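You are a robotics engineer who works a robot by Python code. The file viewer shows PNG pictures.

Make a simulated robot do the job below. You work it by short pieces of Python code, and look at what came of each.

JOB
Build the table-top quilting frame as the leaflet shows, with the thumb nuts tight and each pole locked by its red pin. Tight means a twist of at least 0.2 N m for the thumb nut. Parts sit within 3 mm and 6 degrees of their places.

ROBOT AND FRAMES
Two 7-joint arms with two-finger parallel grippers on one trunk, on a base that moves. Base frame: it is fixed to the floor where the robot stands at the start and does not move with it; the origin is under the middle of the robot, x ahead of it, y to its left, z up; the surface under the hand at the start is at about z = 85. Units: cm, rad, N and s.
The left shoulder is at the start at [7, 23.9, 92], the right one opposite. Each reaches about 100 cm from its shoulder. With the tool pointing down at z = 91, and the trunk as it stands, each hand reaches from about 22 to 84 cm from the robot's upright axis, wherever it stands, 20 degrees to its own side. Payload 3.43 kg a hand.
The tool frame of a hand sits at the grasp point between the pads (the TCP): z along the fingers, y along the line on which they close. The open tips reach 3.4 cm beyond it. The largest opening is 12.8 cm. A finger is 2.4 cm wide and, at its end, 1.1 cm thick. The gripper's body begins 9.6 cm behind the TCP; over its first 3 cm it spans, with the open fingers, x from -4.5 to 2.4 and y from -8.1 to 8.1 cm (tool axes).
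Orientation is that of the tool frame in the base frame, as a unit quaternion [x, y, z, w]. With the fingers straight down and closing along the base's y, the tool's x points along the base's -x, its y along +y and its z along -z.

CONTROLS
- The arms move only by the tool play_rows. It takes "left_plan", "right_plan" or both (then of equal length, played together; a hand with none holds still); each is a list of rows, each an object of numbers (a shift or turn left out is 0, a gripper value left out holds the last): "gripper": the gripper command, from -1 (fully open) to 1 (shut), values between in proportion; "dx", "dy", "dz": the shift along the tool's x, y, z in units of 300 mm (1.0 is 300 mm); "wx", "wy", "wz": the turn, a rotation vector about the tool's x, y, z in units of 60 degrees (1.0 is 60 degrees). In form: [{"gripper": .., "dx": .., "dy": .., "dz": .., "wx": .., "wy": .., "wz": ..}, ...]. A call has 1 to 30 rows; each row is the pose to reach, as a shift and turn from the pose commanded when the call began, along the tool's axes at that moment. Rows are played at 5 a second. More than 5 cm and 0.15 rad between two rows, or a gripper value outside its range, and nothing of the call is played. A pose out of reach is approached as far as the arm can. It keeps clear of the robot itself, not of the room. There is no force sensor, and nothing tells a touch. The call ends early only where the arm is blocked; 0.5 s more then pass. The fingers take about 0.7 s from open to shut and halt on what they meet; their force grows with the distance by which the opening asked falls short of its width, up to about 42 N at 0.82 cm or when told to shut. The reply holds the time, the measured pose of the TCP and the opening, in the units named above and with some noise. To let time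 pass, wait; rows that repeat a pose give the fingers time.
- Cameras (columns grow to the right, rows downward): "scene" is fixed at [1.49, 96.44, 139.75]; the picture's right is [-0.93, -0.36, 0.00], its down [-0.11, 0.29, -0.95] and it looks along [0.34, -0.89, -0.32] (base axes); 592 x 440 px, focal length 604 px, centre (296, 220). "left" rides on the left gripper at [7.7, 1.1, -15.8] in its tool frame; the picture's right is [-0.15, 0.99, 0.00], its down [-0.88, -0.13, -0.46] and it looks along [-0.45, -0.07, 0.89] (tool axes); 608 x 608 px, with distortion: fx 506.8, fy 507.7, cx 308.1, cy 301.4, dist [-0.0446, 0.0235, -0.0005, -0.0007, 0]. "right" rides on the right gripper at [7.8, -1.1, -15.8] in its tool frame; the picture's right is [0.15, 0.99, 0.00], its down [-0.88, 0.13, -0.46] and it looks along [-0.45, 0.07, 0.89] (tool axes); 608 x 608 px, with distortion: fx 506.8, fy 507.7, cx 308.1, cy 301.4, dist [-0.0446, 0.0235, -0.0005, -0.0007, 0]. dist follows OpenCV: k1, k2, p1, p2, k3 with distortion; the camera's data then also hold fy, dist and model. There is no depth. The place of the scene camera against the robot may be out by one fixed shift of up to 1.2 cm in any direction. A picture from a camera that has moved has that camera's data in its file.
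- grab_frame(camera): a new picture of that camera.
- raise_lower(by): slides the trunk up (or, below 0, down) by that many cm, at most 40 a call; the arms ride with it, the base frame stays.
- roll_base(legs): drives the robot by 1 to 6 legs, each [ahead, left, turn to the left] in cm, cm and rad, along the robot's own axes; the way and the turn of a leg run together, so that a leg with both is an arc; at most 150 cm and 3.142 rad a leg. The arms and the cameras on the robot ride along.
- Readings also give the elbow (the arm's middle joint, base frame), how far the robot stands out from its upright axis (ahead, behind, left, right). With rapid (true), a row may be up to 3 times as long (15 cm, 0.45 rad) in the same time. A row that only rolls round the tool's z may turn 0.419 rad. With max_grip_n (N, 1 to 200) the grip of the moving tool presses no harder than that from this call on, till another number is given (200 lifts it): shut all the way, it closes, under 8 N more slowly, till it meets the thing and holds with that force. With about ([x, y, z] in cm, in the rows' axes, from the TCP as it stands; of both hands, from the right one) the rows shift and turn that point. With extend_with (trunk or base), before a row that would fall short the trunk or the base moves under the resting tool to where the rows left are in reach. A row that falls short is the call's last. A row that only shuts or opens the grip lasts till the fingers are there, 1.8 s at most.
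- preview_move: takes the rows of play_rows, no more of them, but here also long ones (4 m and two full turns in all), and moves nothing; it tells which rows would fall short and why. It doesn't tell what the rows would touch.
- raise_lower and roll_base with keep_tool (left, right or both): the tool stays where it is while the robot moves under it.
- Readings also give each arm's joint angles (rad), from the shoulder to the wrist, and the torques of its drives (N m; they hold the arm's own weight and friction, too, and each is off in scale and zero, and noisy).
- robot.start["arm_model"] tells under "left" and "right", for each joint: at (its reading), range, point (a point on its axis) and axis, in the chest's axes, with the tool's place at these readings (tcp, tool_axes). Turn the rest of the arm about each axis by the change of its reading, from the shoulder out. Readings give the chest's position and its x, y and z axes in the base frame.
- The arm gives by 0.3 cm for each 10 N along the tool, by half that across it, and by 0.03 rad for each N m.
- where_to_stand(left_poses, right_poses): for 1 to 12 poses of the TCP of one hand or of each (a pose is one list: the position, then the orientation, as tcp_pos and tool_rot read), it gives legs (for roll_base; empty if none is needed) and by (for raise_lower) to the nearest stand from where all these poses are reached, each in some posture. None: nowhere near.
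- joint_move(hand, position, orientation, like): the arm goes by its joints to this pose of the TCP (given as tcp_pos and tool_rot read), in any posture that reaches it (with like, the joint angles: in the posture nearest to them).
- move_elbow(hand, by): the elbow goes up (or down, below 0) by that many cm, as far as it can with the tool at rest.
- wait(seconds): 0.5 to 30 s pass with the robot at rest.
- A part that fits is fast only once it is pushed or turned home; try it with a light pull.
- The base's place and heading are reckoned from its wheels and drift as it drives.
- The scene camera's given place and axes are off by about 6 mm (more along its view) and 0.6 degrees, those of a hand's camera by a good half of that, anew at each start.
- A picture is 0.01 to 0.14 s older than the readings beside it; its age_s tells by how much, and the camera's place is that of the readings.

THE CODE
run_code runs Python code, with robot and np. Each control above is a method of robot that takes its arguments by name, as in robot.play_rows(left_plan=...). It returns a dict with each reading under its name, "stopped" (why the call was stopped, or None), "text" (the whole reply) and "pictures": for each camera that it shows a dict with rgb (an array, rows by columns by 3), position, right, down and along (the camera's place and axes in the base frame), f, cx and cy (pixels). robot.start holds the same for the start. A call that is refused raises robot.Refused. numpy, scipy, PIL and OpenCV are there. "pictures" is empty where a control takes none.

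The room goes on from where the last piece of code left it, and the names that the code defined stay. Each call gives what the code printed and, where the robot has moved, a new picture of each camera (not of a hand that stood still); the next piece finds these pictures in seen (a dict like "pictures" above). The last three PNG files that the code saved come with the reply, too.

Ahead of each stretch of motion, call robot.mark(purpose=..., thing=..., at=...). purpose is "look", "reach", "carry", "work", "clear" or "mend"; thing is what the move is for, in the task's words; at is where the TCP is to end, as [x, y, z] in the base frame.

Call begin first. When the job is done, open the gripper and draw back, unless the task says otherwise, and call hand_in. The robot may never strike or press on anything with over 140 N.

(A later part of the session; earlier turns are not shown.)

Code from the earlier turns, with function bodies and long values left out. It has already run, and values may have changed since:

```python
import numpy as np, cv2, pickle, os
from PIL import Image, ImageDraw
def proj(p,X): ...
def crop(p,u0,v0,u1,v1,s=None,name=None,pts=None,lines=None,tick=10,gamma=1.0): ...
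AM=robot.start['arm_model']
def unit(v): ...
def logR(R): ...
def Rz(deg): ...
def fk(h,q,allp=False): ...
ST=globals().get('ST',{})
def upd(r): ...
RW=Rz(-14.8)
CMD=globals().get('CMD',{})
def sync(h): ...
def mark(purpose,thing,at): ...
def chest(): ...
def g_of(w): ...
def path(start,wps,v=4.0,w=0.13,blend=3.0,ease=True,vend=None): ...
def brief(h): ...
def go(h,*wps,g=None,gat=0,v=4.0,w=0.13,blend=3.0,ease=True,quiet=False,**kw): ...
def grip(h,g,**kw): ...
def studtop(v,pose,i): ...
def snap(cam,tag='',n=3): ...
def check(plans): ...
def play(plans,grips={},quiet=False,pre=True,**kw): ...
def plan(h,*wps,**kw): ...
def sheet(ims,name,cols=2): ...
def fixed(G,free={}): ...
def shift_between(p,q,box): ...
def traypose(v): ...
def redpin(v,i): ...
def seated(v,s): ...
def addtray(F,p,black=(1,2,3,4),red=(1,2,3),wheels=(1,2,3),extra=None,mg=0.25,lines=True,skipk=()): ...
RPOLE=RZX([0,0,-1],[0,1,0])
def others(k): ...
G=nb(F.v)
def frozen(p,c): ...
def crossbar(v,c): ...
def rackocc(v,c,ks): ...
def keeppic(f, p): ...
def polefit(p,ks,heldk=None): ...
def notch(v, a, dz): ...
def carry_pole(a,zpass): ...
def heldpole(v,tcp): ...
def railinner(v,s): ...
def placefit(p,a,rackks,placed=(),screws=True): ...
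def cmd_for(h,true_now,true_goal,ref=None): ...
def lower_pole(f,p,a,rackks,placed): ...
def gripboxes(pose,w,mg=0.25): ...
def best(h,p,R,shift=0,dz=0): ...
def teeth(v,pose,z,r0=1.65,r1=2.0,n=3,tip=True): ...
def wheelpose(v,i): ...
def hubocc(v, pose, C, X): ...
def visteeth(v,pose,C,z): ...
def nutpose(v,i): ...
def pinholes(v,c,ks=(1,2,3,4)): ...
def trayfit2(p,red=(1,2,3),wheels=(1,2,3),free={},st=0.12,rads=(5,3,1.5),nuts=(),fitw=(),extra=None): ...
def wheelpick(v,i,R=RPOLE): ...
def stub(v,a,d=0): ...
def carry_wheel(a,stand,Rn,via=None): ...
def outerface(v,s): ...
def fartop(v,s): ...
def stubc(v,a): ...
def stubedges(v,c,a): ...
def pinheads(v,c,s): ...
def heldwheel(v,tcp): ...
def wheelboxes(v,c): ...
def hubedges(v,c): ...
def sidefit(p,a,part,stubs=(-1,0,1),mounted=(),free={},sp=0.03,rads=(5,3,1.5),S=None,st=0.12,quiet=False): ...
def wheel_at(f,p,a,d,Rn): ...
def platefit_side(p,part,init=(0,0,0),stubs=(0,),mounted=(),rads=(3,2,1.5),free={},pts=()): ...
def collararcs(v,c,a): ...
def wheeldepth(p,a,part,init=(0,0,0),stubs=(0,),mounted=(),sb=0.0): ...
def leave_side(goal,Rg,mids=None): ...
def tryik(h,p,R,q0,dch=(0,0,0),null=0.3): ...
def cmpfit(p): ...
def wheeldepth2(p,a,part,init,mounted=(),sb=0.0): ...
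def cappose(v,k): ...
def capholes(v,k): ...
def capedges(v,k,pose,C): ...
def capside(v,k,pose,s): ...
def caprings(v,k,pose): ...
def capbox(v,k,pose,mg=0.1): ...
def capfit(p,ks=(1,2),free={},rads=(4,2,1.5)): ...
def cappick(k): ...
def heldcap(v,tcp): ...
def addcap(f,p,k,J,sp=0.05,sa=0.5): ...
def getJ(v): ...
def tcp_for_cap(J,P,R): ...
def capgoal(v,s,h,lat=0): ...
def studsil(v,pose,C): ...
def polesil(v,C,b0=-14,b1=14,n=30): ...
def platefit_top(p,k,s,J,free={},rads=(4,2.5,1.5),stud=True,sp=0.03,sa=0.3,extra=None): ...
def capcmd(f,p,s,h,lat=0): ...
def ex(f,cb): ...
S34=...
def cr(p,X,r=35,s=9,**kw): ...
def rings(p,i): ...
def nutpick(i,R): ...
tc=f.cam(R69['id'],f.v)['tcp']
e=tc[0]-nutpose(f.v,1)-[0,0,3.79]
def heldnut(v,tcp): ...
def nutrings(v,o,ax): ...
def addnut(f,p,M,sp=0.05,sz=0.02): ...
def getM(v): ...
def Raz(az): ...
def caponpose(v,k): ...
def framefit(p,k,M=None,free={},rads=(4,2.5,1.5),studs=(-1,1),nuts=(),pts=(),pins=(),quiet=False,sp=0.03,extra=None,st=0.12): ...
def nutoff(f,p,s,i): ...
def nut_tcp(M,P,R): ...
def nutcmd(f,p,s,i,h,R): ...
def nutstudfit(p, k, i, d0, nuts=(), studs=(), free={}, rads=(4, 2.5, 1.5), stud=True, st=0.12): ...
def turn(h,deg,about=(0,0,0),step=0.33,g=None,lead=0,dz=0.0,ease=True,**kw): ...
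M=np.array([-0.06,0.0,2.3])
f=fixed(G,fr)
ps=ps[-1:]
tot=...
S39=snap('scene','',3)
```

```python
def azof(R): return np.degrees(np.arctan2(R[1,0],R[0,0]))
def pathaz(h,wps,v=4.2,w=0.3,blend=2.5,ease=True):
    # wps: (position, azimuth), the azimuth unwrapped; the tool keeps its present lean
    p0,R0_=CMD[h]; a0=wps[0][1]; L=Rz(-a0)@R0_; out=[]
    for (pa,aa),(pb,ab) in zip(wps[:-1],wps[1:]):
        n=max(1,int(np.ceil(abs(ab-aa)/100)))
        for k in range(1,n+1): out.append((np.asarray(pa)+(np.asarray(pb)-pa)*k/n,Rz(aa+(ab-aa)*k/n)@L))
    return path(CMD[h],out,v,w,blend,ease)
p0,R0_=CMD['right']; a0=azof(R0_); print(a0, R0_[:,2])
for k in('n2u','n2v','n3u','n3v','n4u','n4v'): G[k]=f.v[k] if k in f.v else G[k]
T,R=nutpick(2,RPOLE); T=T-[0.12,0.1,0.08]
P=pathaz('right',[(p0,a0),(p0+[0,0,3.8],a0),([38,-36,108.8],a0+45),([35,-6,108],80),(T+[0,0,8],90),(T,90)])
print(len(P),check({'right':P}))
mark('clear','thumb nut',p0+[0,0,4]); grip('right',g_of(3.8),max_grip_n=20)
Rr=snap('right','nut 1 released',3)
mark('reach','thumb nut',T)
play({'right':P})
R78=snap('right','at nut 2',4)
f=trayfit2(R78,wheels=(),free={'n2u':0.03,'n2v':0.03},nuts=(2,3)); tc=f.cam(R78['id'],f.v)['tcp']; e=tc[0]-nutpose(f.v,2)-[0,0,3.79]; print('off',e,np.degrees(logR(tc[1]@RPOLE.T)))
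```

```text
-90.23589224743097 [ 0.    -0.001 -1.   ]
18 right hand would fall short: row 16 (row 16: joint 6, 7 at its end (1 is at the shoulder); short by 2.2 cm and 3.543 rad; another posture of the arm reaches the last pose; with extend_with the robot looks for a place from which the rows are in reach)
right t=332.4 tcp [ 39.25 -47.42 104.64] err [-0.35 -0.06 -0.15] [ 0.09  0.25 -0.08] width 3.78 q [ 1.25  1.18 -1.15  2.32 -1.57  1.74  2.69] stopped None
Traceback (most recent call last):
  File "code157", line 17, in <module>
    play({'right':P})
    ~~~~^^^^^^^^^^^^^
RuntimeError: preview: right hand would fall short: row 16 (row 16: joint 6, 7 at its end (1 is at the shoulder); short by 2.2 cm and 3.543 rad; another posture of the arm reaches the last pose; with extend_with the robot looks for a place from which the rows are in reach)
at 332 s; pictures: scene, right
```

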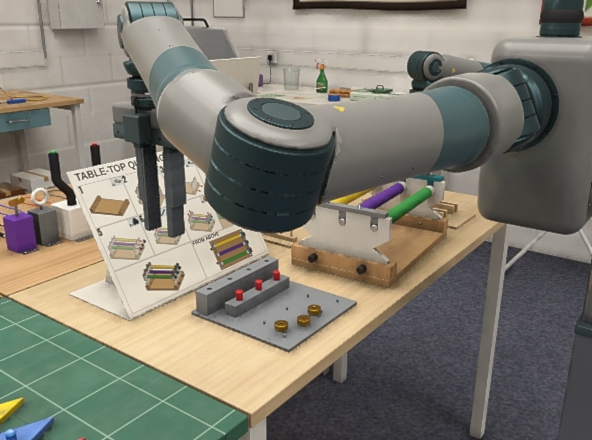

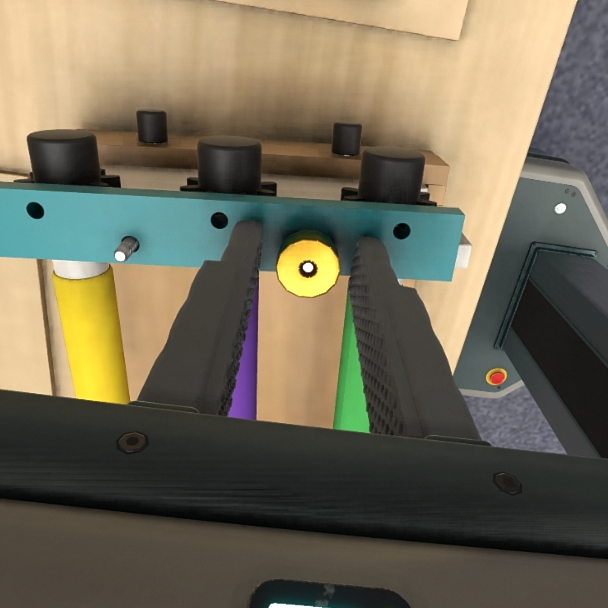

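```python
src='''
def rows_of(h,poses,grips=None):
    p0,R0=CMD[h]; rows=[]; last=np.zeros(3)
    for k,a in enumerate(poses):
        d=R0.T@(a[0]-p0)/30; w=logR(R0.T@a[1]); n=np.linalg.norm(w)
        if n>0.5:
            w2=w*(1-2*np.pi/n)
            if np.linalg.norm(w2-last)<np.linalg.norm(w-last): w=w2
        last=w; w=w/np.radians(60)
        r=dict(dx=float(d[0]),dy=float(d[1]),dz=float(d[2]),wx=float(w[0]),wy=float(w[1]),wz=float(w[2]))
        if grips is not None and grips[k] is not None: r['gripper']=float(grips[k])
        rows.append(r)
    return rows
def play(plans,grips={},quiet=False,pre=True,**kw):
    n=max(len(v) for v in plans.values())
    plans={h:list(v)+[v[-1]]*(n-len(v)) for h,v in plans.items()}
    grips={h:list(v)+[None]*(n-len(v)) for h,v in grips.items() if v is not None}
    if pre and n>1:
        t=check(plans)
        if 'fall short' in t: raise RuntimeError('preview: '+t)
    i=0
    while i<n:
        j=min(n,i+30)
        args={h+'_plan':rows_of(h,plans[h][i:j],grips[h][i:j] if h in grips else None) for h in plans}
        r=upd(robot.play_rows(**args,**kw)); ST['last']=r['text']
        for h in plans: CMD[h]=(np.array(plans[h][j-1][0]),np.array(plans[h][j-1][1]))
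        if r['stopped'] or 'out of reach' in r['text'] or 'short' in r['text']:
            print('STOPPED',r['text'])
            for h in plans: sync(h)
            raise RuntimeError('stopped: '+str(r['stopped']))
        i=j
    if not quiet:
        for h in plans: brief(h)
    return r
'''
open('lib21.py','w').write(src); exec(src)
wp=[(p0,a0),(p0+[0,0,3.8],a0),([38,-36,108.8],a0+45),([35,-6,108],80),(T+[0,0,8],90),(T,90)]
P=pathaz('right',wp); print(len(P),check({'right':P}))
try: play({'right':P})
except robot.Refused as ex:
    print('refused',ex); P=pathaz('right',wp,w=0.14); print(len(P)); play({'right':P})
R78=snap('right','at nut 2',4)
f=trayfit2(R78,wheels=(),free={'n2u':0.03,'n2v':0.03},nuts=(2,3)); tc=f.cam(R78['id'],f.v)['tcp']; e=tc[0]-nutpose(f.v,2)-[0,0,3.79]; print('off',e,np.degrees(logR(tc[1]@RPOLE.T)))
```

```text
18 every row is in reach
refused row 2 steps farther than a row can; nothing moved
29
right t=338.8 tcp [33.63  8.33 89.38] err [-0.03  0.31 -0.  ] [ 0.1   0.18 -0.41] width 3.78 q [ 1.31 -0.23 -1.72  1.69 -1.84  1.51  0.38] stopped None
edges: 168:23/23 0.32 168:31/31 0.21 168:0/0 0.00 168:0/0 0.00 168:0/0 0.00 168:34/34 0.17 168:34/34 0.32
n2u=33.779(0.009)  n2v=8.117(0.012)
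   pic 168 [ 0.09  0.08 -0.06] [-0.11 -0.13 -0.02];
  pic 168 read - fit: [-0.08  0.03  0.02] [ 0.1   0.1  -0.03]
  pic 168 cam - fit: [-0.17  0.    0.17] [ 0.19  0.25 -0.06]
  pic 168 cmd - fit: [-0.05 -0.28  0.02] [-0.01 -0.08  0.38]
off [-0.071  0.175 -0.103] [ 0.045  0.079 -0.38 ]
at 339 s; pictures: scene, right
```

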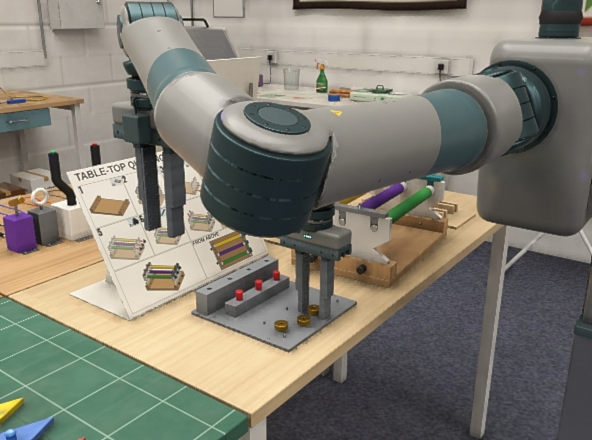

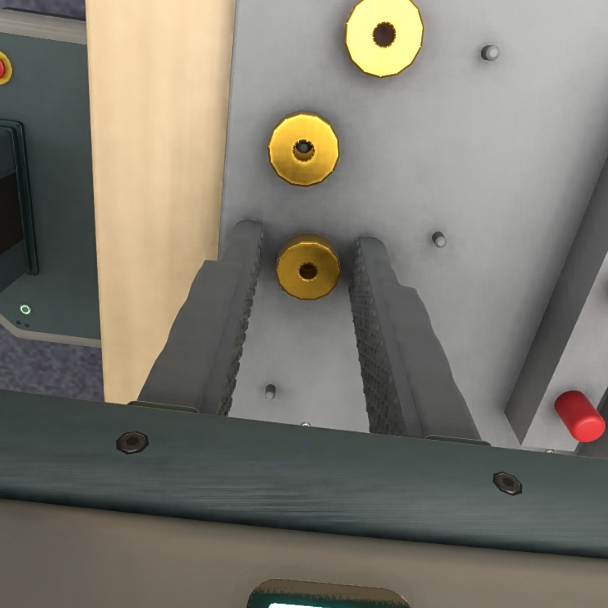

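```python
def gripnut(h,e,i,near=()):
    p0,R0_=CMD[h]; d=-e*[1.25,1.25,1.0]
    play({h:[(p0+d,R0_)]*2},{h:[None,1.0]},max_grip_n=24)
    if ST[h+'_width']>2.7: grip(h,1.0)
    p=snap(h,'nut %d gripped'%i,4)
    f=fixed(G,{}); f.pic(p,st=0.12,sr=0.003); addtray(f,p,(),(1,2,3),()); addnut(f,p,(0,0,2.35),0.1,0.1)
    for j in near: f.edges(p,lambda v,c,j=j:nutrings(v,nutpose(v,j)+[0,0,v['nh']],[0,0,1]),sig=0.8,along=0.5)
    f.extra.append(lambda v:(heldnut(v,f.cam(p['id'],v)['tcp'])[0][2]-v['tz']-v['nh'])/0.01)
    f.solve(rads=(4,2,1.5)); return getM(f.v),p,f
G['nh']=1.45
M,R79,f=gripnut('right',e,2,(3,4)); print(M)
St=studtop(G,seated(G,-1),1)
q,e_,m=tryik('right',St+[0,0,3.8],Raz(220),np.array([1.5,1.15,-1.5,2.22,-1.57,1.6,-2.6])); print(q.round(2))
AZ=220+np.degrees(q[6]+2.75); Rn=Raz(AZ); print(AZ)
T,R=nut_tcp(M,St+[0,0,0.5]-Rn[:,0]*2.3,Rn); T=T+[0.2,0.05,0]
p0,R0_=CMD['right']
P=plan('right',(p0+[0,0,4],R0_),([35,1,105.5],Raz(115)),([38,-11,108.8],Raz(140)),([T[0]-1,T[1]+7,108.3],Raz(AZ-15)),(T,R),v=4.2,w=0.135,blend=2.5)
if ST['right_width']>2.2 and ST['right_width']<2.65:
    mark('carry','thumb nut',nut_tcp(M,St,Rn)[0])
    play({'right':P})
    R80=snap('right','nut beside far stud',4)
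    fn_=framefit(R80,2,M,studs=(1,),nuts=(-1,)); print('nut underside against stud top',nutoff(fn_,R80,-1,1))
    uv=proj(fn_.cam(R80['id'],fn_.v),studtop(fn_.v,seated(fn_.v,-1),1)); u,v=uv.astype(int)
    sheet([fn_.draw(R80,box=(100,0,608,420),sc=2),crop(R80,u-25,v-30,u+25,v+30,s=14,tick=5,pts=uv)],'a.png',2)
```

```text
right t=340.1 tcp [33.71  8.05 89.55] err [-0.04  0.25  0.06] [ 0.05 -0.07 -0.31] width 2.34 q [ 1.31 -0.22 -1.72  1.7  -1.84  1.51  0.38] stopped None
edges: 169:32/32 0.39 169:32/32 0.29 169:0/0 0.00 169:0/0 0.00 169:36/36 0.50 169:40/40 0.22 169:31/31 0.34
mx=0.105(0.012)  my=0.003(0.010)  mz=2.409(0.019)
   pic 169 [ 0.08  0.06 -0.01] [ 0.06 -0.08 -0.08];
[0.105 0.003 2.409]
[ 1.59  1.09 -1.53  2.08 -1.53  1.61 -2.84]
214.65350306722303
right t=344.4 tcp [ 48.8  -45.31 106.3 ] err [-0.28 -0.01 -0.21] [-0.15  0.06 -0.16] width 2.34 q [ 1.44  1.01 -1.31  2.04 -1.57  1.74 -2.72] stopped None
edges: 170:34/34 0.22 170:32/33 0.23 170:19/19 0.20 170:10/10 0.24 170:72/72 0.38
Cb=0.019(0.085)  e2a=-0.063(0.010)  e2b=-0.061(0.010)  e2y=0.001(0.096)  mx=0.135(0.011)  my=-0.002(0.009)  mz=2.416(0.019)
   pic 170 [-0.04 -0.01 -0.12] [0.16 0.33 0.06];
  pic 170 read - fit: [-0.11  0.03  0.03] [-0.2  -0.31 -0.03]
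  pic 170 cam - fit: [ 0.08 -0.06  0.09] [-0.16 -0.34 -0.19]
  pic 170 cmd - fit: [0.17 0.04 0.24] [-0.05 -0.37  0.13]
nut underside against stud top [1.876 1.29  0.259]
at 344 s; pictures: scene, right, a.png
```

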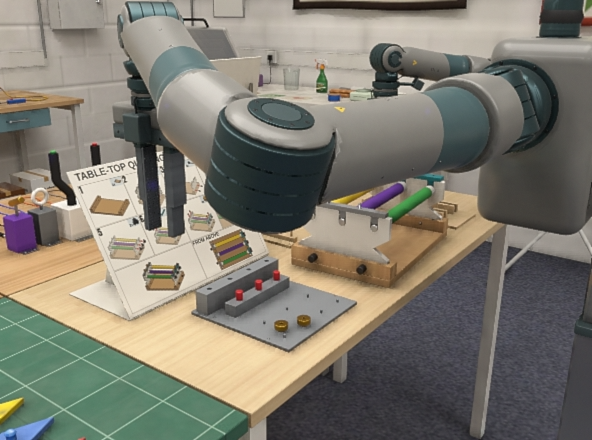

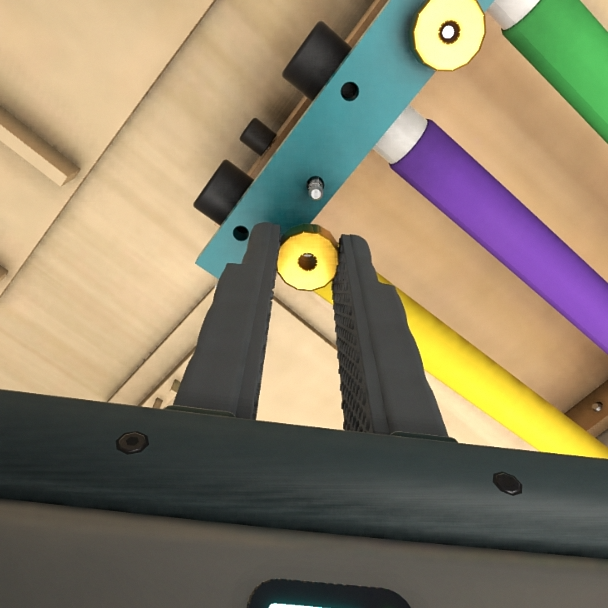

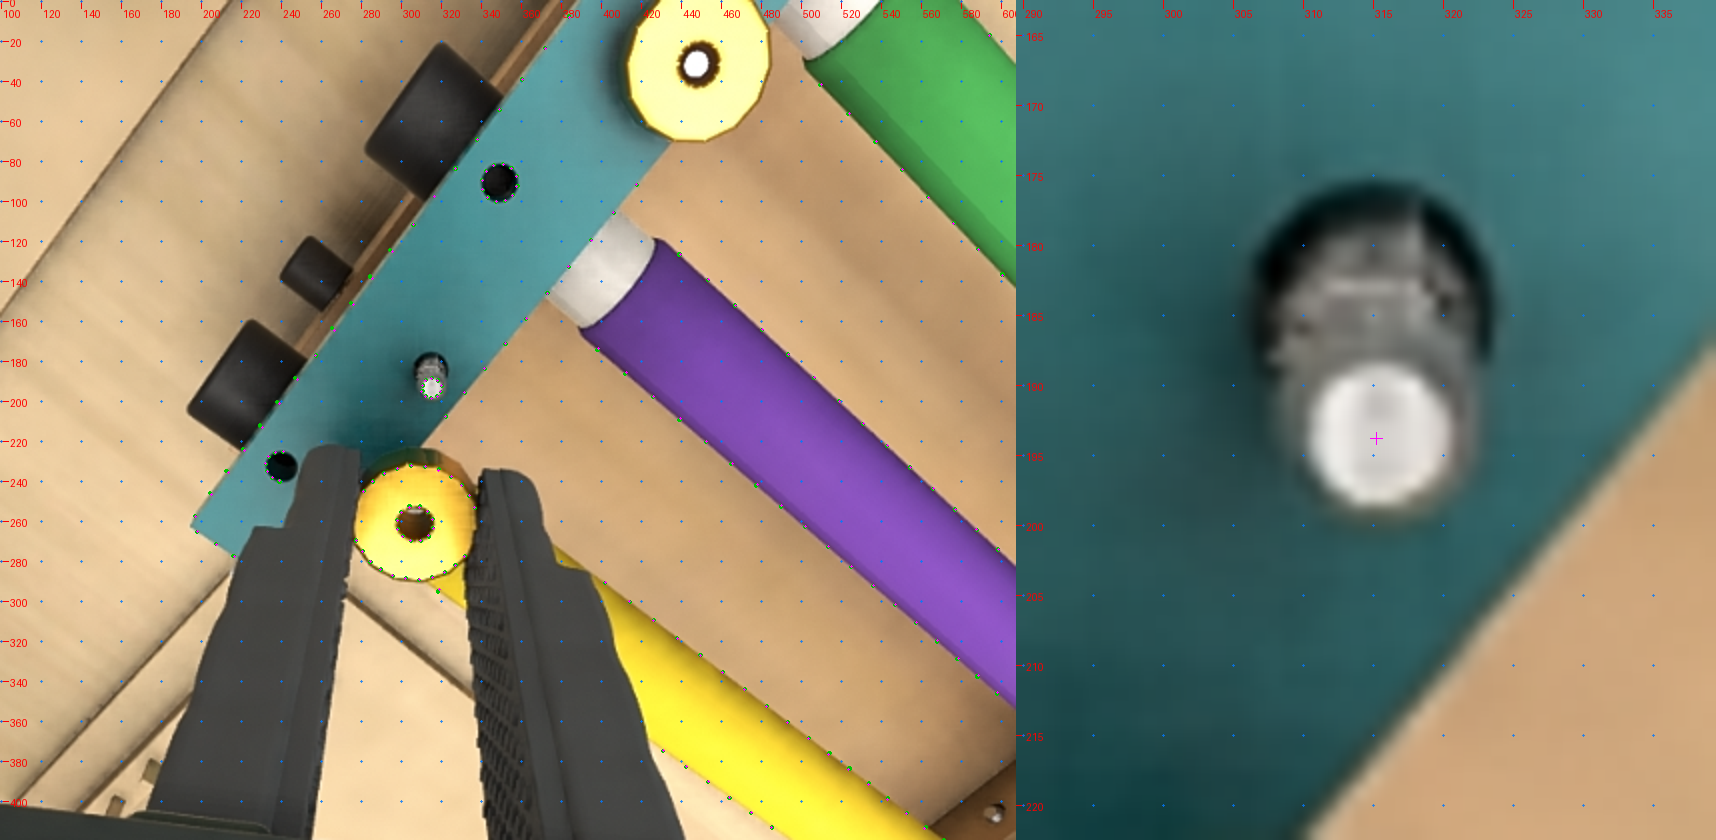

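```python
def setnut(h,f,p,k,i,Rn,nuts=(),studs=()):
    s=3-2*k; n='D' if s>0 else 'C'
    for key in(n+'b',f'e{k}a',f'e{k}b',f'e{k}y'): G[key]=f.v[key]
    M=getM(f.v); c=nutcmd(f,p,s,i,0.35,Rn); d=c[0]-CMD[h][0]; d[2]=0
    go(h,(c[0]+unit(d)*0.1,c[1]),v=1.0)
    tight={f'e{k}a':0.003,f'e{k}b':0.003,f'e{k}y':0.03}
    p2=snap(h,'nut over stud',4); f2=framefit(p2,k,M,studs=studs,nuts=nuts,free=tight,sp=0.01); o=nutoff(f2,p2,s,i); print('over the stud',o)
    if np.hypot(o[0],o[1])>0.3: raise RuntimeError('too far off')
    p0,R0_=CMD[h]; a=p0-o
    play({h:[(a+[0,0,z],R0_) for z in(0.2,-0.1,-0.4,-0.65,-0.85)]})
    p3=snap(h,'nut on stud',4); f3=framefit(p3,k,M,studs=studs,nuts=nuts,free=tight,sp=0.08); print('on the stud',nutoff(f3,p3,s,i),getM(f3.v),M)
    return p2,p3,f3
R81,R82,f3=setnut('right',fn_,R80,2,1,Rn,nuts=(-1,))
sheet([crop(p,270,215,345,300,s=10,tick=5) for p in(R81,R82)],'a.png',2)
```

```text
right t=345.6 tcp [ 46.71 -46.52 106.5 ] err [-0.38  0.12 -0.1 ] [ 0.35 -0.   -0.4 ] width 2.34 q [ 1.43  1.07 -1.29  2.1  -1.56  1.73 -2.72] stopped None
edges: 171:34/34 0.19 171:31/31 0.08 171:12/12 0.22 171:70/70 0.45
Cb=0.035(0.085)  e2a=-0.064(0.003)  e2b=-0.061(0.003)  e2y=0.005(0.029)  mx=0.136(0.008)  my=-0.002(0.007)  mz=2.418(0.017)
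   pic 171 [-0.06 -0.02  0.04] [0.04 0.22 0.11];
  pic 171 read - fit: [-0.12  0.11 -0.1 ] [ 0.05 -0.22 -0.14]
  pic 171 cam - fit: [ 0.05 -0.09 -0.  ] [-0.08 -0.24 -0.22]
  pic 171 cmd - fit: [ 0.26 -0.01  0.  ] [-0.29 -0.21  0.26]
over the stud [-0.165 -0.005  0.581]
right t=347.0 tcp [ 46.95 -46.57 105.2 ] err [-0.31  0.06  0.03] [ 0.05  0.37 -0.28] width 2.34 q [ 1.4   1.07 -1.3   2.09 -1.58  1.71 -2.73] stopped None
edges: 172:34/34 0.24 172:33/33 0.11 172:12/12 0.20 172:61/61 0.48
Cb=0.026(0.085)  e2a=-0.064(0.003)  e2b=-0.061(0.003)  e2y=0.010(0.029)  mx=0.143(0.011)  my=-0.002(0.009)  mz=2.416(0.020)
   pic 172 [-0.1  -0.01  0.05] [0.05 0.25 0.03];
  pic 172 read - fit: [ 0.    0.09 -0.09] [-0.02 -0.17 -0.01]
  pic 172 cam - fit: [-0.03 -0.13  0.1 ] [-0.07 -0.23 -0.18]
  pic 172 cmd - fit: [ 0.31  0.03 -0.12] [-0.07 -0.54  0.27]
on the stud [-0.074 -0.046 -0.729] [ 0.143 -0.002  2.416] [ 0.135 -0.002  2.416]
at 347 s; pictures: scene, right, a.png
```

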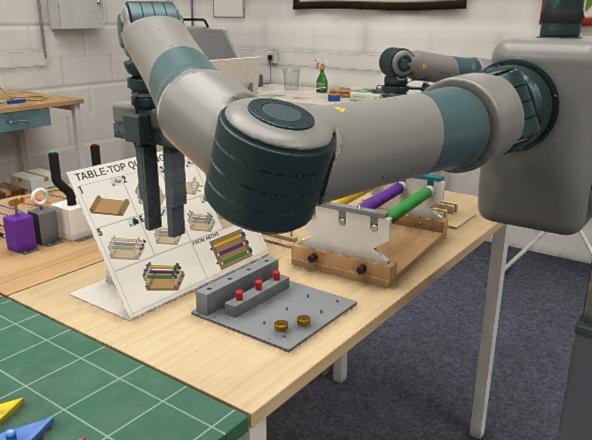

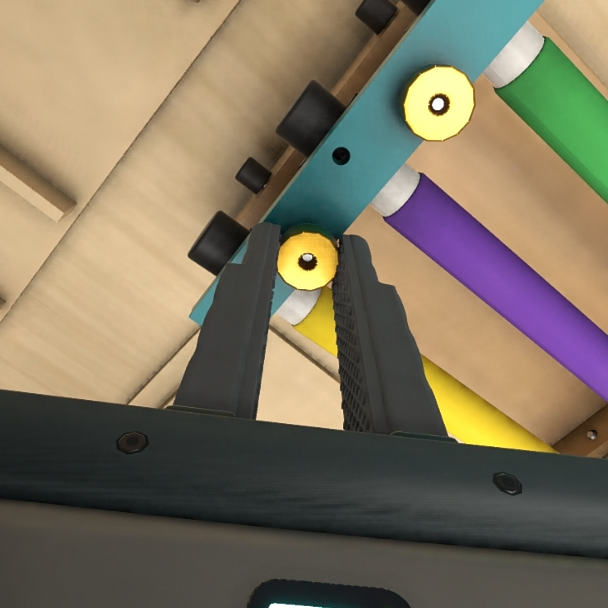

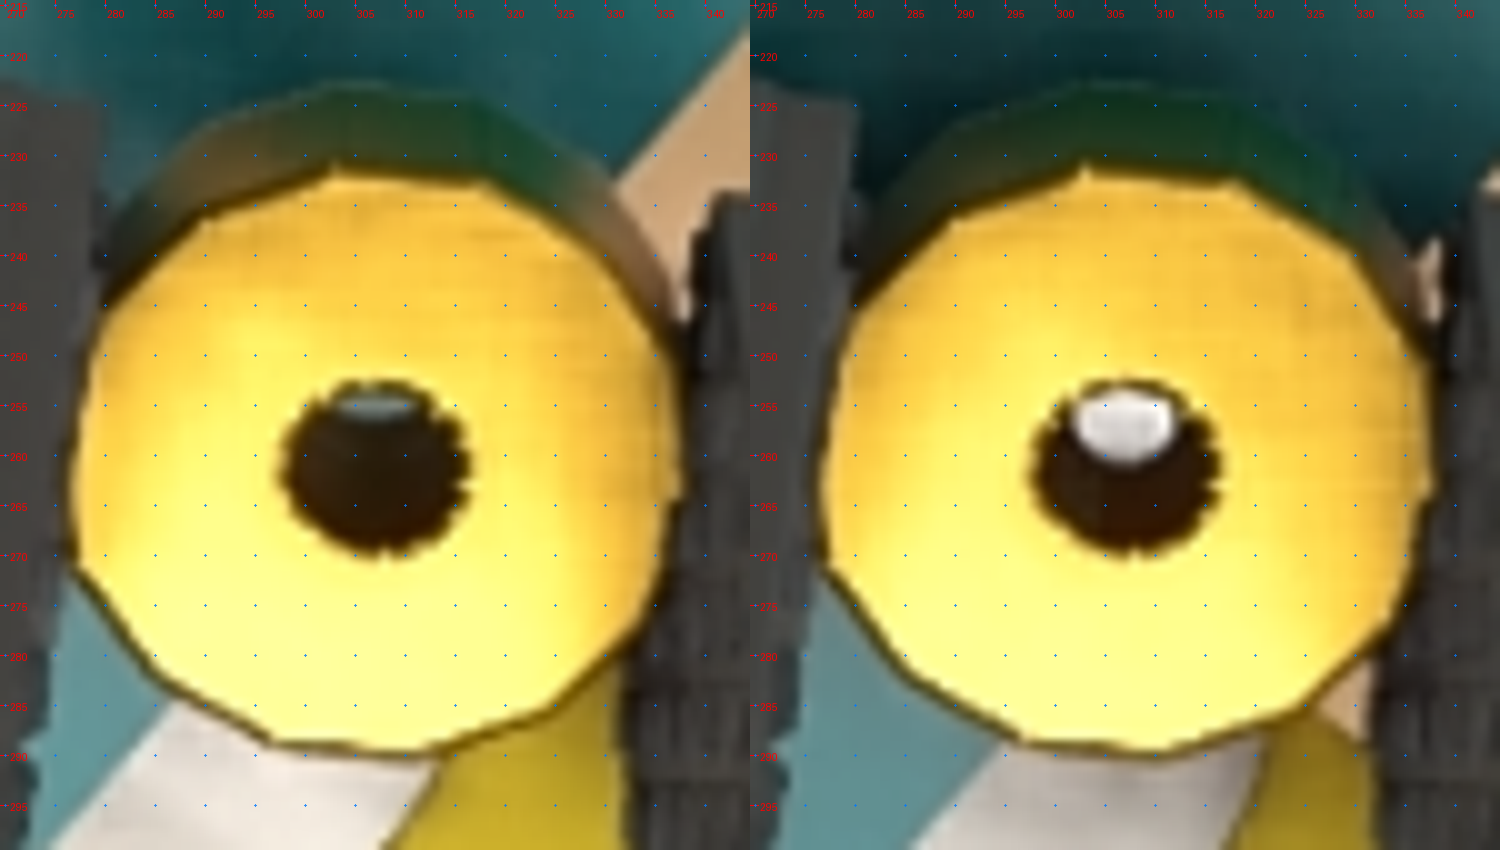

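```python
M=getM(f3.v)*[0.9,0,1]; mark('work','thumb nut',CMD['right'][0])
turn('right',315,M,step=0.36,dz=0.08,max_grip_n=24); tot=315
R83=snap('right','nut 2 stroke 1',4)
sheet([crop(p,290,245,325,280,s=20,tick=5) for p in(R82,R83)],'a.png',2)
```

```text
right t=350.9 tcp [ 46.85 -46.49 105.08] err [-0.33  0.09 -0.01] [ 0.3   0.29 -0.05] width 2.34 q [ 1.27  1.04 -1.13  2.1  -1.61  1.8   2.76] stopped None
   torques [17.77, 2.68, 9.96, -0.85, -0.63, -0.46, -0.01]
at 351 s; pictures: scene, right, a.png
```

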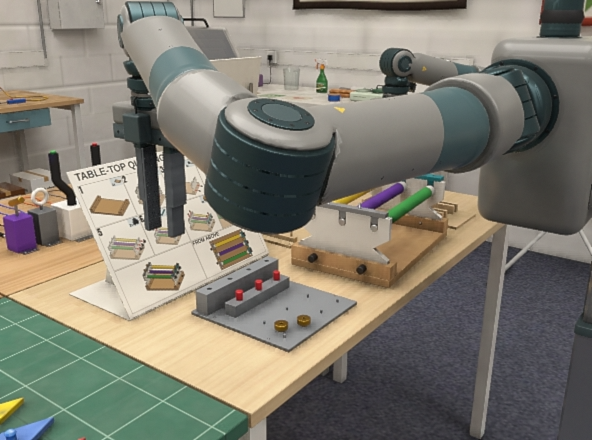

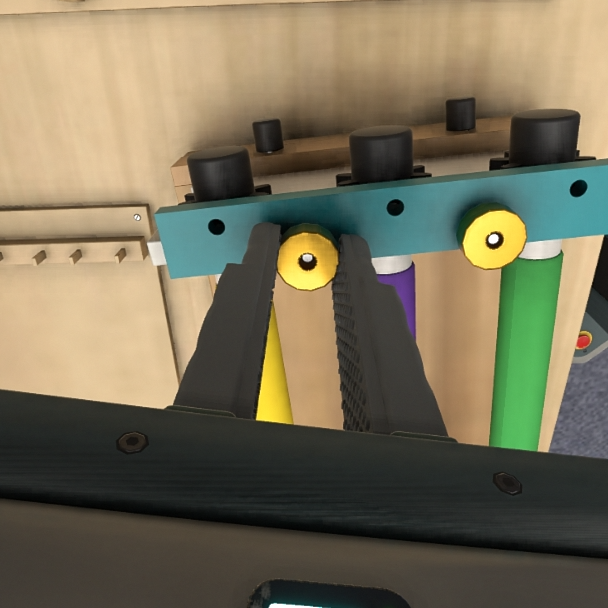

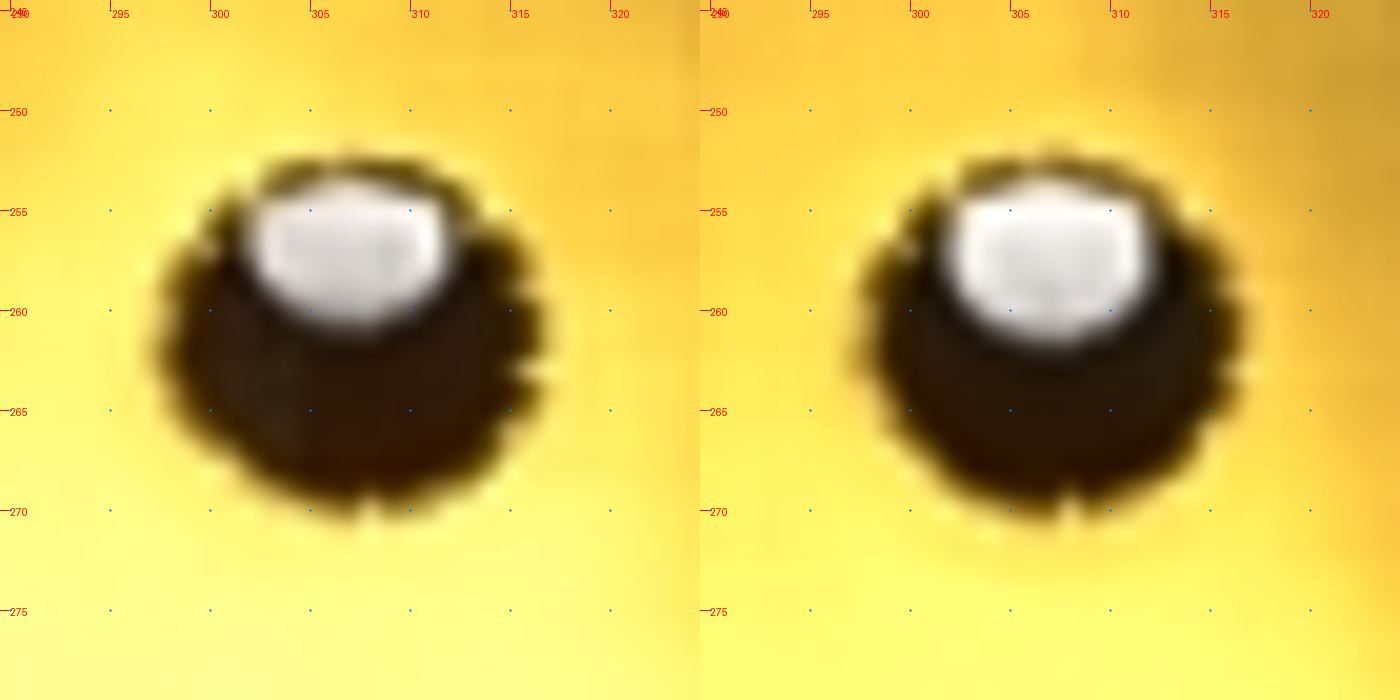

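```python
def tq(h): return ST[h+'_joint torques'][6]*(1 if h=='right' else -1)
def restroke(h,M,back=315):
    turn(h,-back,M,step=0.40,g=g_of(3.7),lead=1); t0=tq(h)
    grip(h,1.0,max_grip_n=24,quiet=True); return t0
ps=[R83]
for k in range(3):
    restroke('right',M); turn('right',315,M,step=0.36,dz=0.085); tot+=315; ps.append(snap('right','turn %d'%tot,3))
    if tq('right')>0.22: break
if tq('right')<0.22:
    restroke('right',M)
    turn('right',200,M,step=0.33,dz=0.04); tot+=200; ps.append(snap('right','turn %d'%tot,3))
print(tot); S40=snap('scene','',3); print(shift_between(S34,S40,(290,240,420,290)))
sheet([crop(p,270,215,345,300,s=5,tick=5) for p in ps],'a.png',5)
```

```text
right t=354.9 tcp [ 47.   -46.49 105.02] err [-0.26  0.15 -0.07] [ 0.2   0.31 -0.06] width 3.75 q [ 1.3   1.05 -1.17  2.09 -1.61  1.78 -2.74] stopped None
   torques [18.85, 2.67, 9.65, -0.27, 0.08, 0.04, -0.13]
right t=360.0 tcp [ 46.81 -46.43 105.04] err [-0.37  0.15  0.04] [ 0.22  0.21 -0.05] width 2.32 q [ 1.25  1.04 -1.11  2.1  -1.62  1.8   2.77] stopped None
   torques [17.97, 3.49, 10.09, -0.11, -0.98, -0.15, 0.04]
right t=364.0 tcp [ 47.01 -46.57 104.93] err [-0.25  0.07 -0.07] [ 0.24 -0.05 -0.28] width 3.74 q [ 1.32  1.06 -1.2   2.1  -1.61  1.75 -2.73] stopped None
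   torques [17.57, 3.61, 10.01, 0.28, 0.05, -0.06, -0.04]
right t=369.1 tcp [ 46.88 -46.51 104.98] err [-0.31  0.07  0.06] [-0.03  0.28 -0.3 ] width 2.33 q [ 1.27  1.04 -1.13  2.1  -1.61  1.79  2.77] stopped None
   torques [18.7, 3.47, 9.75, -0.27, -0.86, -0.42, 0.04]
right t=373.1 tcp [ 46.99 -46.5  104.9 ] err [-0.28  0.13 -0.02] [ 0.19 -0.2  -0.28] width 3.72 q [ 1.32  1.06 -1.2   2.1  -1.61  1.76 -2.73] stopped None
   torques [18.73, 2.21, 9.7, 0.38, -0.02, 0.1, -0.05]
right t=378.3 tcp [ 46.89 -46.48 104.72] err [-0.29  0.1  -0.11] [ 0.14  0.29 -0.3 ] width 2.33 q [ 1.25  1.04 -1.11  2.1  -1.63  1.8   2.77] stopped None
   torques [18.79, 3.81, 10.55, -0.12, -0.84, -0.29, 0.07]
right t=382.4 tcp [ 46.99 -46.4  104.81] err [-0.27  0.24 -0.02] [ 0.14 -0.1   0.06] width 3.73 q [ 1.3   1.05 -1.18  2.1  -1.61  1.76 -2.74] stopped None
   torques [17.78, 3.21, 10.09, 0.57, 0.01, -0.12, 0.02]
right t=386.6 tcp [ 46.39 -46.77 104.78] err [-0.65 -0.03 -0.01] [-0.09  0.45 -0.21] width 2.32 q [ 1.27  1.05 -1.15  2.1  -1.62  1.78  0.76] stopped None
   torques [18.77, 2.99, 11.23, -1.82, -1.46, -1.44, 0.26]
1460
(array([-0.04 , -0.055], dtype=float32), 0.9948812171890092)
at 387 s; pictures: scene, right, a.png
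```

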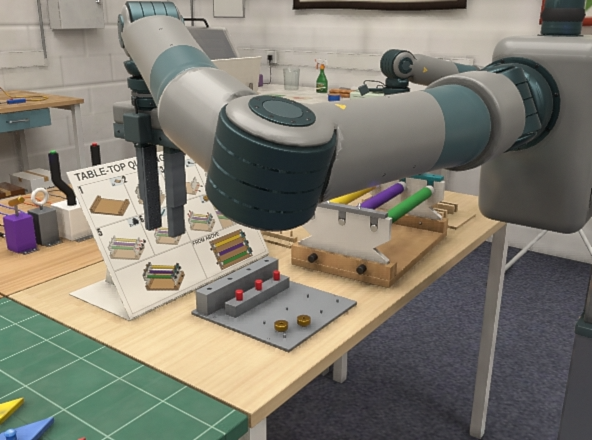

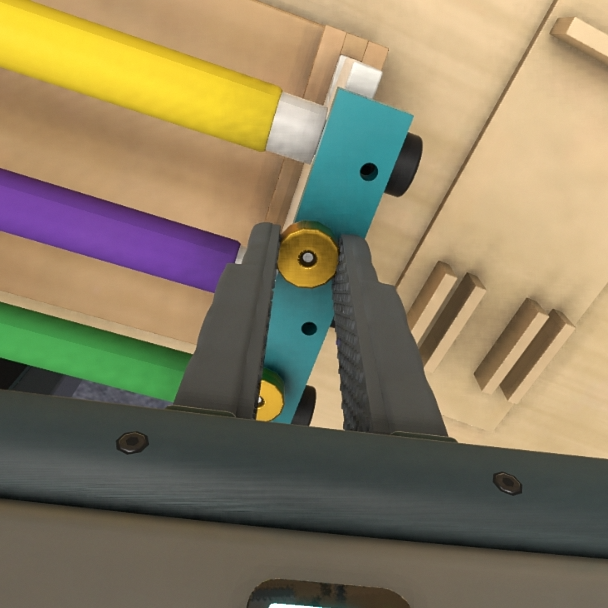

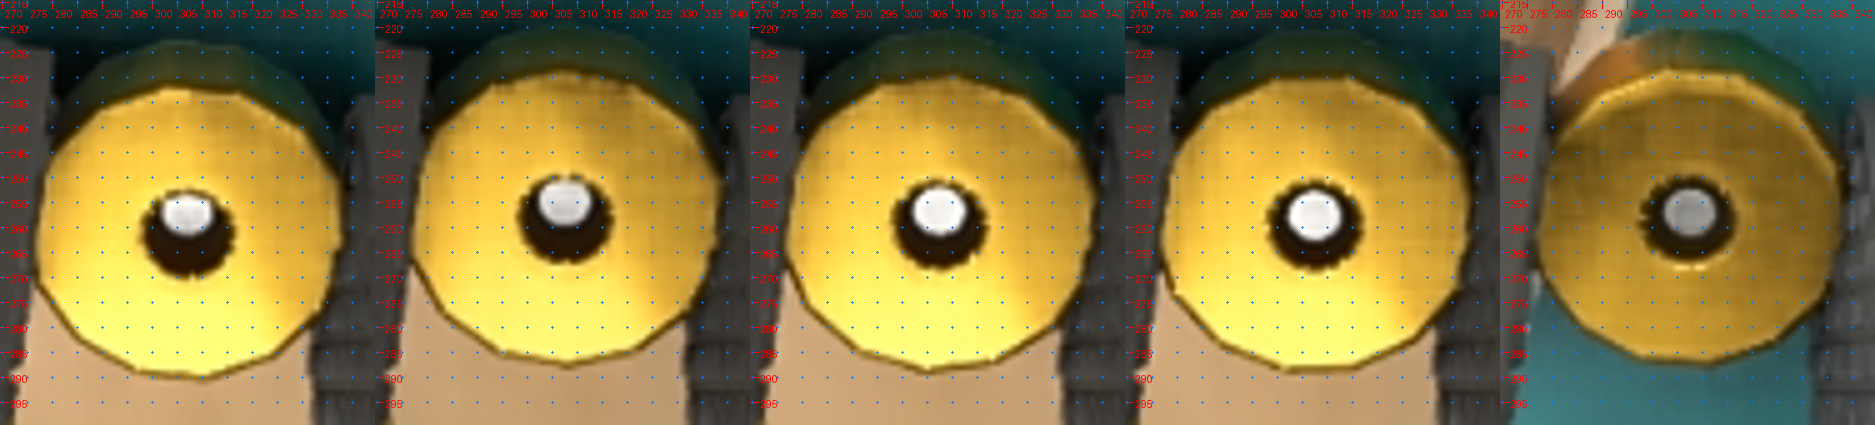

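```python
Mx=np.array([0.2,0,2.4])
turn('right',70,Mx,step=0.25); tot+=70; ps=[ps[-1],snap('right','turn %d'%tot,3)]
tqs=[tq('right')]
S40=snap('scene','',3); print(shift_between(S34,S40,(290,240,420,290)))
sheet([crop(p,270,215,345,300,s=9,tick=5) for p in ps],'a.png',2)
```

```text
right t=388.2 tcp [ 46.63 -46.47 104.68] err [-0.49  0.05 -0.11] [-0.06  0.41  0.22] width 2.33 q [ 1.29  1.04 -1.15  2.1  -1.61  1.79  1.98] stopped None
   torques [19.12, 2.43, 10.51, -1.5, -1.33, -0.99, 0.41]
(array([ 0.016, -0.168], dtype=float32), 0.9823041890056279)
at 388 s; pictures: scene, right, a.png
```

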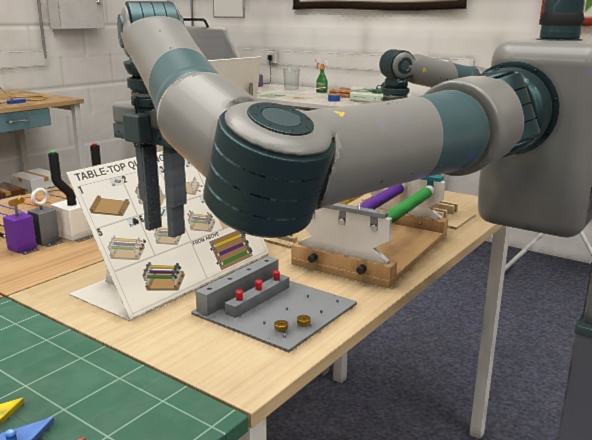

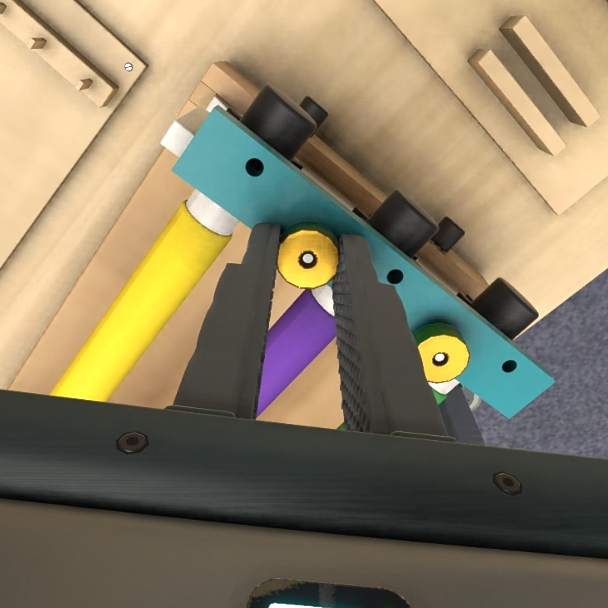

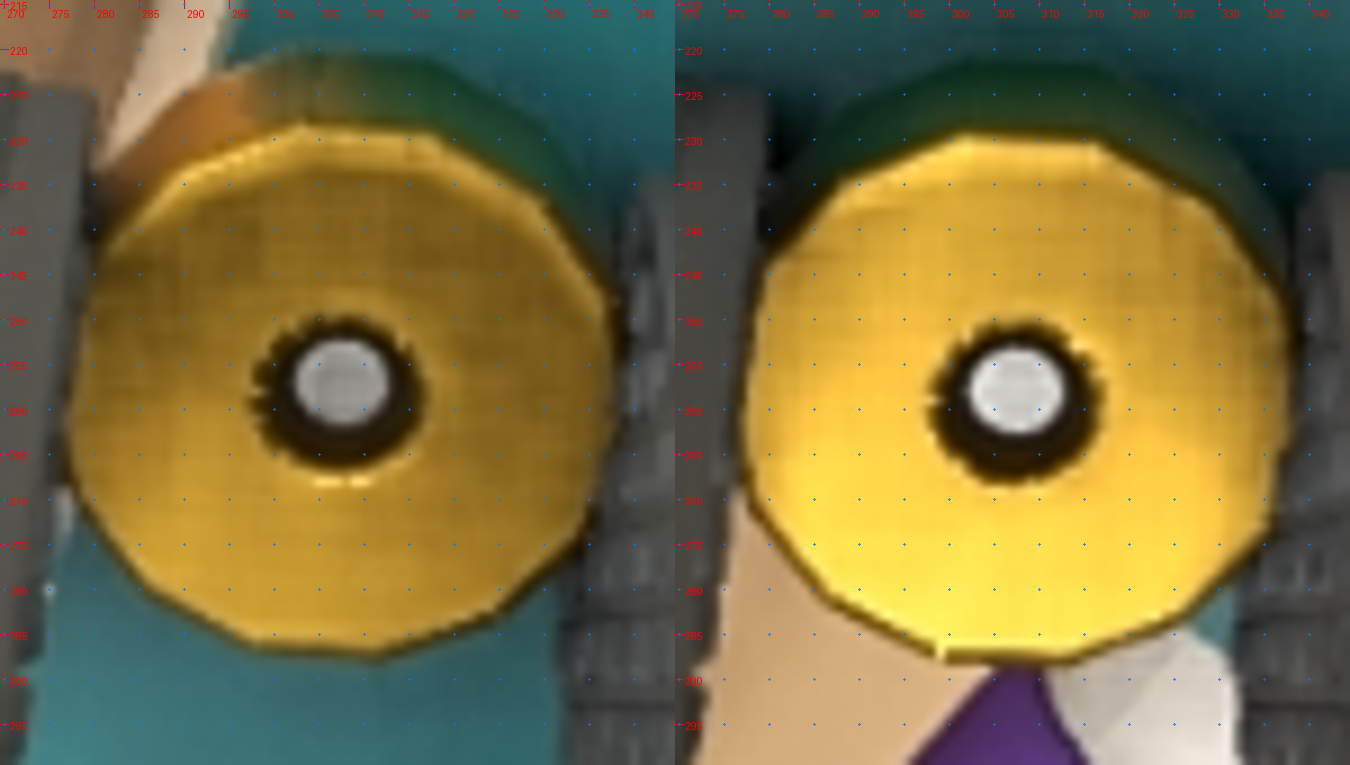

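```python
print(np.array(AM['left']['range']).T, chest()[0], ST['trunk travel left (down, up)'])
ql=np.array(ST['left_joint angles'])
for name,p in [('n3',nutpose(G,3)+[0,0,3.79]),('n3 up',nutpose(G,3)+[0,0,14]),('n4',nutpose(G,4)+[0,0,3.79]),('n4 up',nutpose(G,4)+[0,0,14]),('mid',np.array([36,0,108.])),('near',studtop(G,seated(G,1),-1)+[0,0,3.5]),('far',studtop(G,seated(G,1),1)+[0,0,3.5])]:
    for az in(-90,90):
        q0=ql.copy(); q0[6]=-0.3+np.radians(az+90)*0.9
        q,e_,m=tryik('left',p,Raz(az),q0); T_,RT_,pts,_=fk('left',q,True); print(name,az,q.round(2),round(e_,2),round(m,2),'elbow',(chest()[0]+chest()[1]@pts[3]).round(0))
```

```text
[[-1.152 -0.401 -2.566  0.035 -2.862 -2.007 -3.002]
 [ 2.967  2.566  2.566  2.513  2.862  2.007  3.002]] [ -3.683 -13.188 126.72 ] [-75.1, 18.9]
n3 -90 [ 1.12  1.02 -1.55  2.46 -2.    1.53 -0.12] 0.0 0.05 elbow [ 26.  46. 116.]
n3 90 [ 0.84  0.99 -1.21  2.46 -2.01  1.69  2.94] 0.0 0.05 elbow [ 23.  45. 110.]
n3 up -90 [ 1.45  1.04 -1.57  2.51 -1.69  1.57 -0.07] 1.89 0.0 elbow [ 27.  46. 124.]
n3 up 90 [ 1.35  1.04 -1.44  2.51 -1.69  1.63  3.  ] 2.09 0.0 elbow [ 27.  46. 122.]
n4 -90 [ 1.08  1.12 -1.46  2.39 -1.96  1.5  -0.3 ] 0.0 0.12 elbow [ 22.  48. 117.]
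n4 90 [ 0.86  1.09 -1.19  2.39 -1.98  1.61  2.8 ] 0.0 0.12 elbow [ 21.  47. 113.]
n4 up -90 [ 1.4   1.15 -1.49  2.47 -1.68  1.58 -0.25] 0.0 0.05 elbow [ 23.  49. 123.]
n4 up 90 [ 1.34  1.14 -1.43  2.47 -1.68  1.6   2.89] 0.0 0.05 elbow [ 23.  48. 122.]
mid -90 [ 1.79  0.63 -1.66  2.4  -1.42  1.47  0.18] 0.0 0.12 elbow [ 39.  34. 134.]
mid 90 [ 2.29  0.46 -2.26  2.4  -1.29  0.92  3.  ] 5.68 0.0 elbow [ 34.  27. 151.]
near -90 [ 1.79  0.28 -1.73  2.2  -1.45  1.37  0.33] 0.0 0.31 elbow [ 44.  19. 136.]
near 90 [ 2.6  -0.3  -2.57  2.2  -0.17  0.33  2.35] 1.93 0.0 elbow [ 26.  -3. 160.]
far -90 [ 1.78  0.32 -1.74  2.01 -1.44  1.4   0.09] 0.0 0.5 elbow [ 44.  21. 135.]
far 90 [ 2.24  0.09 -2.3   2.01 -1.06  0.8   3.  ] 0.43 0.0 elbow [ 38.  12. 151.]
at 388 s; pictures: none, as the robot has not moved
```

```python
qr=np.array([1.45,-0.1,-1.75,1.7,-1.7,1.4,0.3])
def pinhole(v,i):
    P,R=caponpose(v,2); return P+R@[i*v['Dn'],-v['co'],0]
pts=[('n3',nutpose(G,3)+[0,0,3.79],90),('n4',nutpose(G,4)+[0,0,3.79],90),('n4 up',nutpose(G,4)+[0,0,15],90)]+[('red%d'%i,redpin(G,i)[0]+[0,0,3.8],90) for i in(1,2,3)]+[('red3 up',redpin(G,3)[0]+[0,0,15],90)]
pts+=[('Lnear',studtop(G,seated(G,1),-1)+[0,0,3.5],180),('Lfar',studtop(G,seated(G,1),1)+[0,0,3.5],180)]+[('hole%d'%i,pinhole(G,i)+[0,0,5],90) for i in(-1,0,1)]+[('mid',np.array([37,-29,108.]),90)]
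for name,p,az in pts:
    q0=qr.copy(); q0[6]=0.3-np.radians(az-90)
    q,e_,m=tryik('right',p,Raz(az),q0,(0,8,0)); print(name,az,q.round(2),round(e_,2),round(m,2))
print(ST['robot x, y, heading'],ST['stands out'])
```

```text
Traceback (most recent call last):
  File "code165", line 4, in <module>
    pts=[('n3',nutpose(G,3)+[0,0,3.79],90),('n4',nutpose(G,4)+[0,0,3.79],90),('n4 up',nutpose(G,4)+[0,0,15],90)]+[('red%d'%i,redpin(G,i)[0]+[0,0,3.8],90) for i in(1,2,3)]+[('red3 up',redpin(G,3)[0]+[0,0,15],90)]
                                                                                                                             ~~~~~~^^^^^
TypeError: 'numpy.ndarray' object is not callable
at 388 s; pictures: none, as the robot has not moved
```

```python
def T_(v,x): p,R=traypose(v); return p+R@np.asarray(x,float)
pts=[('n3',nutpose(G,3)+[0,0,3.79],90),('n4',nutpose(G,4)+[0,0,3.79],90),('n4 up',nutpose(G,4)+[0,0,15],90)]+[('red%d'%i,redpin(G,i)[0]+[0,0,3.8],90) for i in(1,2,3)]+[('red3 up',redpin(G,3)[0]+[0,0,15],90)]
pts+=[('Lnear',studtop(G,seated(G,1),-1)+[0,0,3.5],180),('Lfar',studtop(G,seated(G,1),1)+[0,0,3.5],180)]+[('hole%d'%i,pinhole(G,i)+[0,0,5],90) for i in(-1,0,1)]+[('mid',np.array([37,-29,108.]),90)]
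for name,p,az in pts:
    q0=qr.copy(); q0[6]=0.3-np.radians(az-90)
    q,e_,m=tryik('right',p,Raz(az),q0,(0,8,0)); print(name,az,q.round(2),round(e_,2),round(m,2))
print(ST['robot x, y, heading'],ST['stands out'])
```

```text
n3 90 [ 1.46 -0.19 -1.85  1.8  -1.74  1.34  0.45] 0.0 0.22
n4 90 [ 1.45 -0.26 -1.84  1.63 -1.7   1.34  0.35] 0.0 0.14
n4 up 90 [ 1.71 -0.26 -1.76  1.7  -1.46  1.33  0.35] 0.0 0.15
red1 90 [ 1.52  0.07 -1.82  1.72 -1.66  1.33  0.1 ] 0.0 0.47
red2 90 [ 1.51 -0.07 -1.81  1.58 -1.63  1.34  0.08] 0.0 0.33
red3 90 [ 1.5  -0.2  -1.8   1.4  -1.61  1.35  0.05] 0.0 0.2
red3 up 90 [ 1.72 -0.19 -1.75  1.45 -1.4   1.39  0.04] 0.0 0.21
Lnear 180 [ 1.76  0.48 -1.7   2.32 -1.48  1.42 -1.32] 0.0 0.19
Lfar 180 [ 1.75  0.47 -1.72  2.1  -1.46  1.43 -1.54] 0.0 0.41
hole-1 90 [ 1.23  1.46 -1.12  2.29 -1.52  1.68 -0.74] 0.0 0.22
hole0 90 [ 1.47  1.31 -1.38  2.09 -1.54  1.67 -0.79] 0.0 0.34
hole1 90 [ 1.59  1.16 -1.52  1.87 -1.54  1.63 -0.86] 0.0 0.37
mid 90 [ 1.72  0.95 -1.58  2.42 -1.43  1.58 -0.11] 0.0 0.1
[-7.1, -11.83, -0.256] [58.3, 29.9, 73.9, 67.5]
at 388 s; pictures: none, as the robot has not moved
```

```python
p0,R0_=CMD['right']; mark('clear','thumb nut',p0+[0,0,4.5]); grip('right',g_of(3.8),max_grip_n=24)
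a0=azof(R0_)
go('right',(p0+[0,0,2],R0_),(p0+[0,0,4.5],Rz(10)@R0_),v=2.5,blend=0.5)
Rb0=snap('right','before roll',4); S41=snap('scene','',3)
o0=np.array(ST['robot x, y, heading']); c0,C0=chest()
mark('reach','thumb nut',nutpick(3,RPOLE)[0])
r=upd(robot.roll_base(legs=[[0,8,0]])); o1=np.array(ST['robot x, y, heading']); print(r['text'][:300],o0,o1)
dR=Rz(np.degrees(o1[2]-o0[2])); b0=RW.T@np.r_[o0[:2],0]; b1=RW.T@np.r_[o1[:2],0]
for h in('left','right'):
    CMD[h]=(b1+dR@(CMD[h][0]-b0),dR@CMD[h][1]); brief(h)
Rb1=snap('right','after roll',4)
Image.fromarray(Rb1['rgb']).save('a.png')
```

```text
right t=389.0 tcp [ 46.89 -46.35 104.7 ] err [-0.23  0.17 -0.09] [ 0.15 -0.04  0.06] width 3.88 q [ 1.28  1.05 -1.15  2.1  -1.61  1.78  1.98] stopped None
right t=390.4 tcp [ 46.96 -46.51 109.28] err [-0.16  0.02 -0.01] [ 0.15  0.09 -0.39] width 3.88 q [ 1.41  1.05 -1.2   2.09 -1.52  1.81  1.82] stopped None
time_s: 392.3
left_tcp_pos: [49.11, 36.79, 114.05]
left_tool_rot: [-0.609, 0.793, -0.001, -0.001]
left_width: 3.64
left_joint angles: [1.147, 1.518, -0.815, 2.032, -1.438, 1.873, -1.045]
left_joint torques: [13.76, 9.63, 9.04, -0.1, -0.1, 0.08, -0.08]
left_elbow: [23.65, 56.91, 127.19]
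right_tcp_pos [ -7.1   -11.83   -0.256] [-4.99  -4.21  -0.259]
left t=392.3 tcp [ 38.08  48.11 114.05] err [-0.1   0.36 -0.05] [-0.16 -0.02  0.02] width 3.64 q [ 1.15  1.52 -0.82  2.03 -1.44  1.87 -1.04] stopped None
right t=392.3 tcp [ 46.81 -38.47 109.14] err [-0.3   0.3  -0.15] [ 0.23 -0.05 -0.07] width 3.88 q [ 1.41  1.05 -1.2   2.09 -1.52  1.81  1.82] stopped None
at 392 s; pictures: scene, right, left, a.png
```

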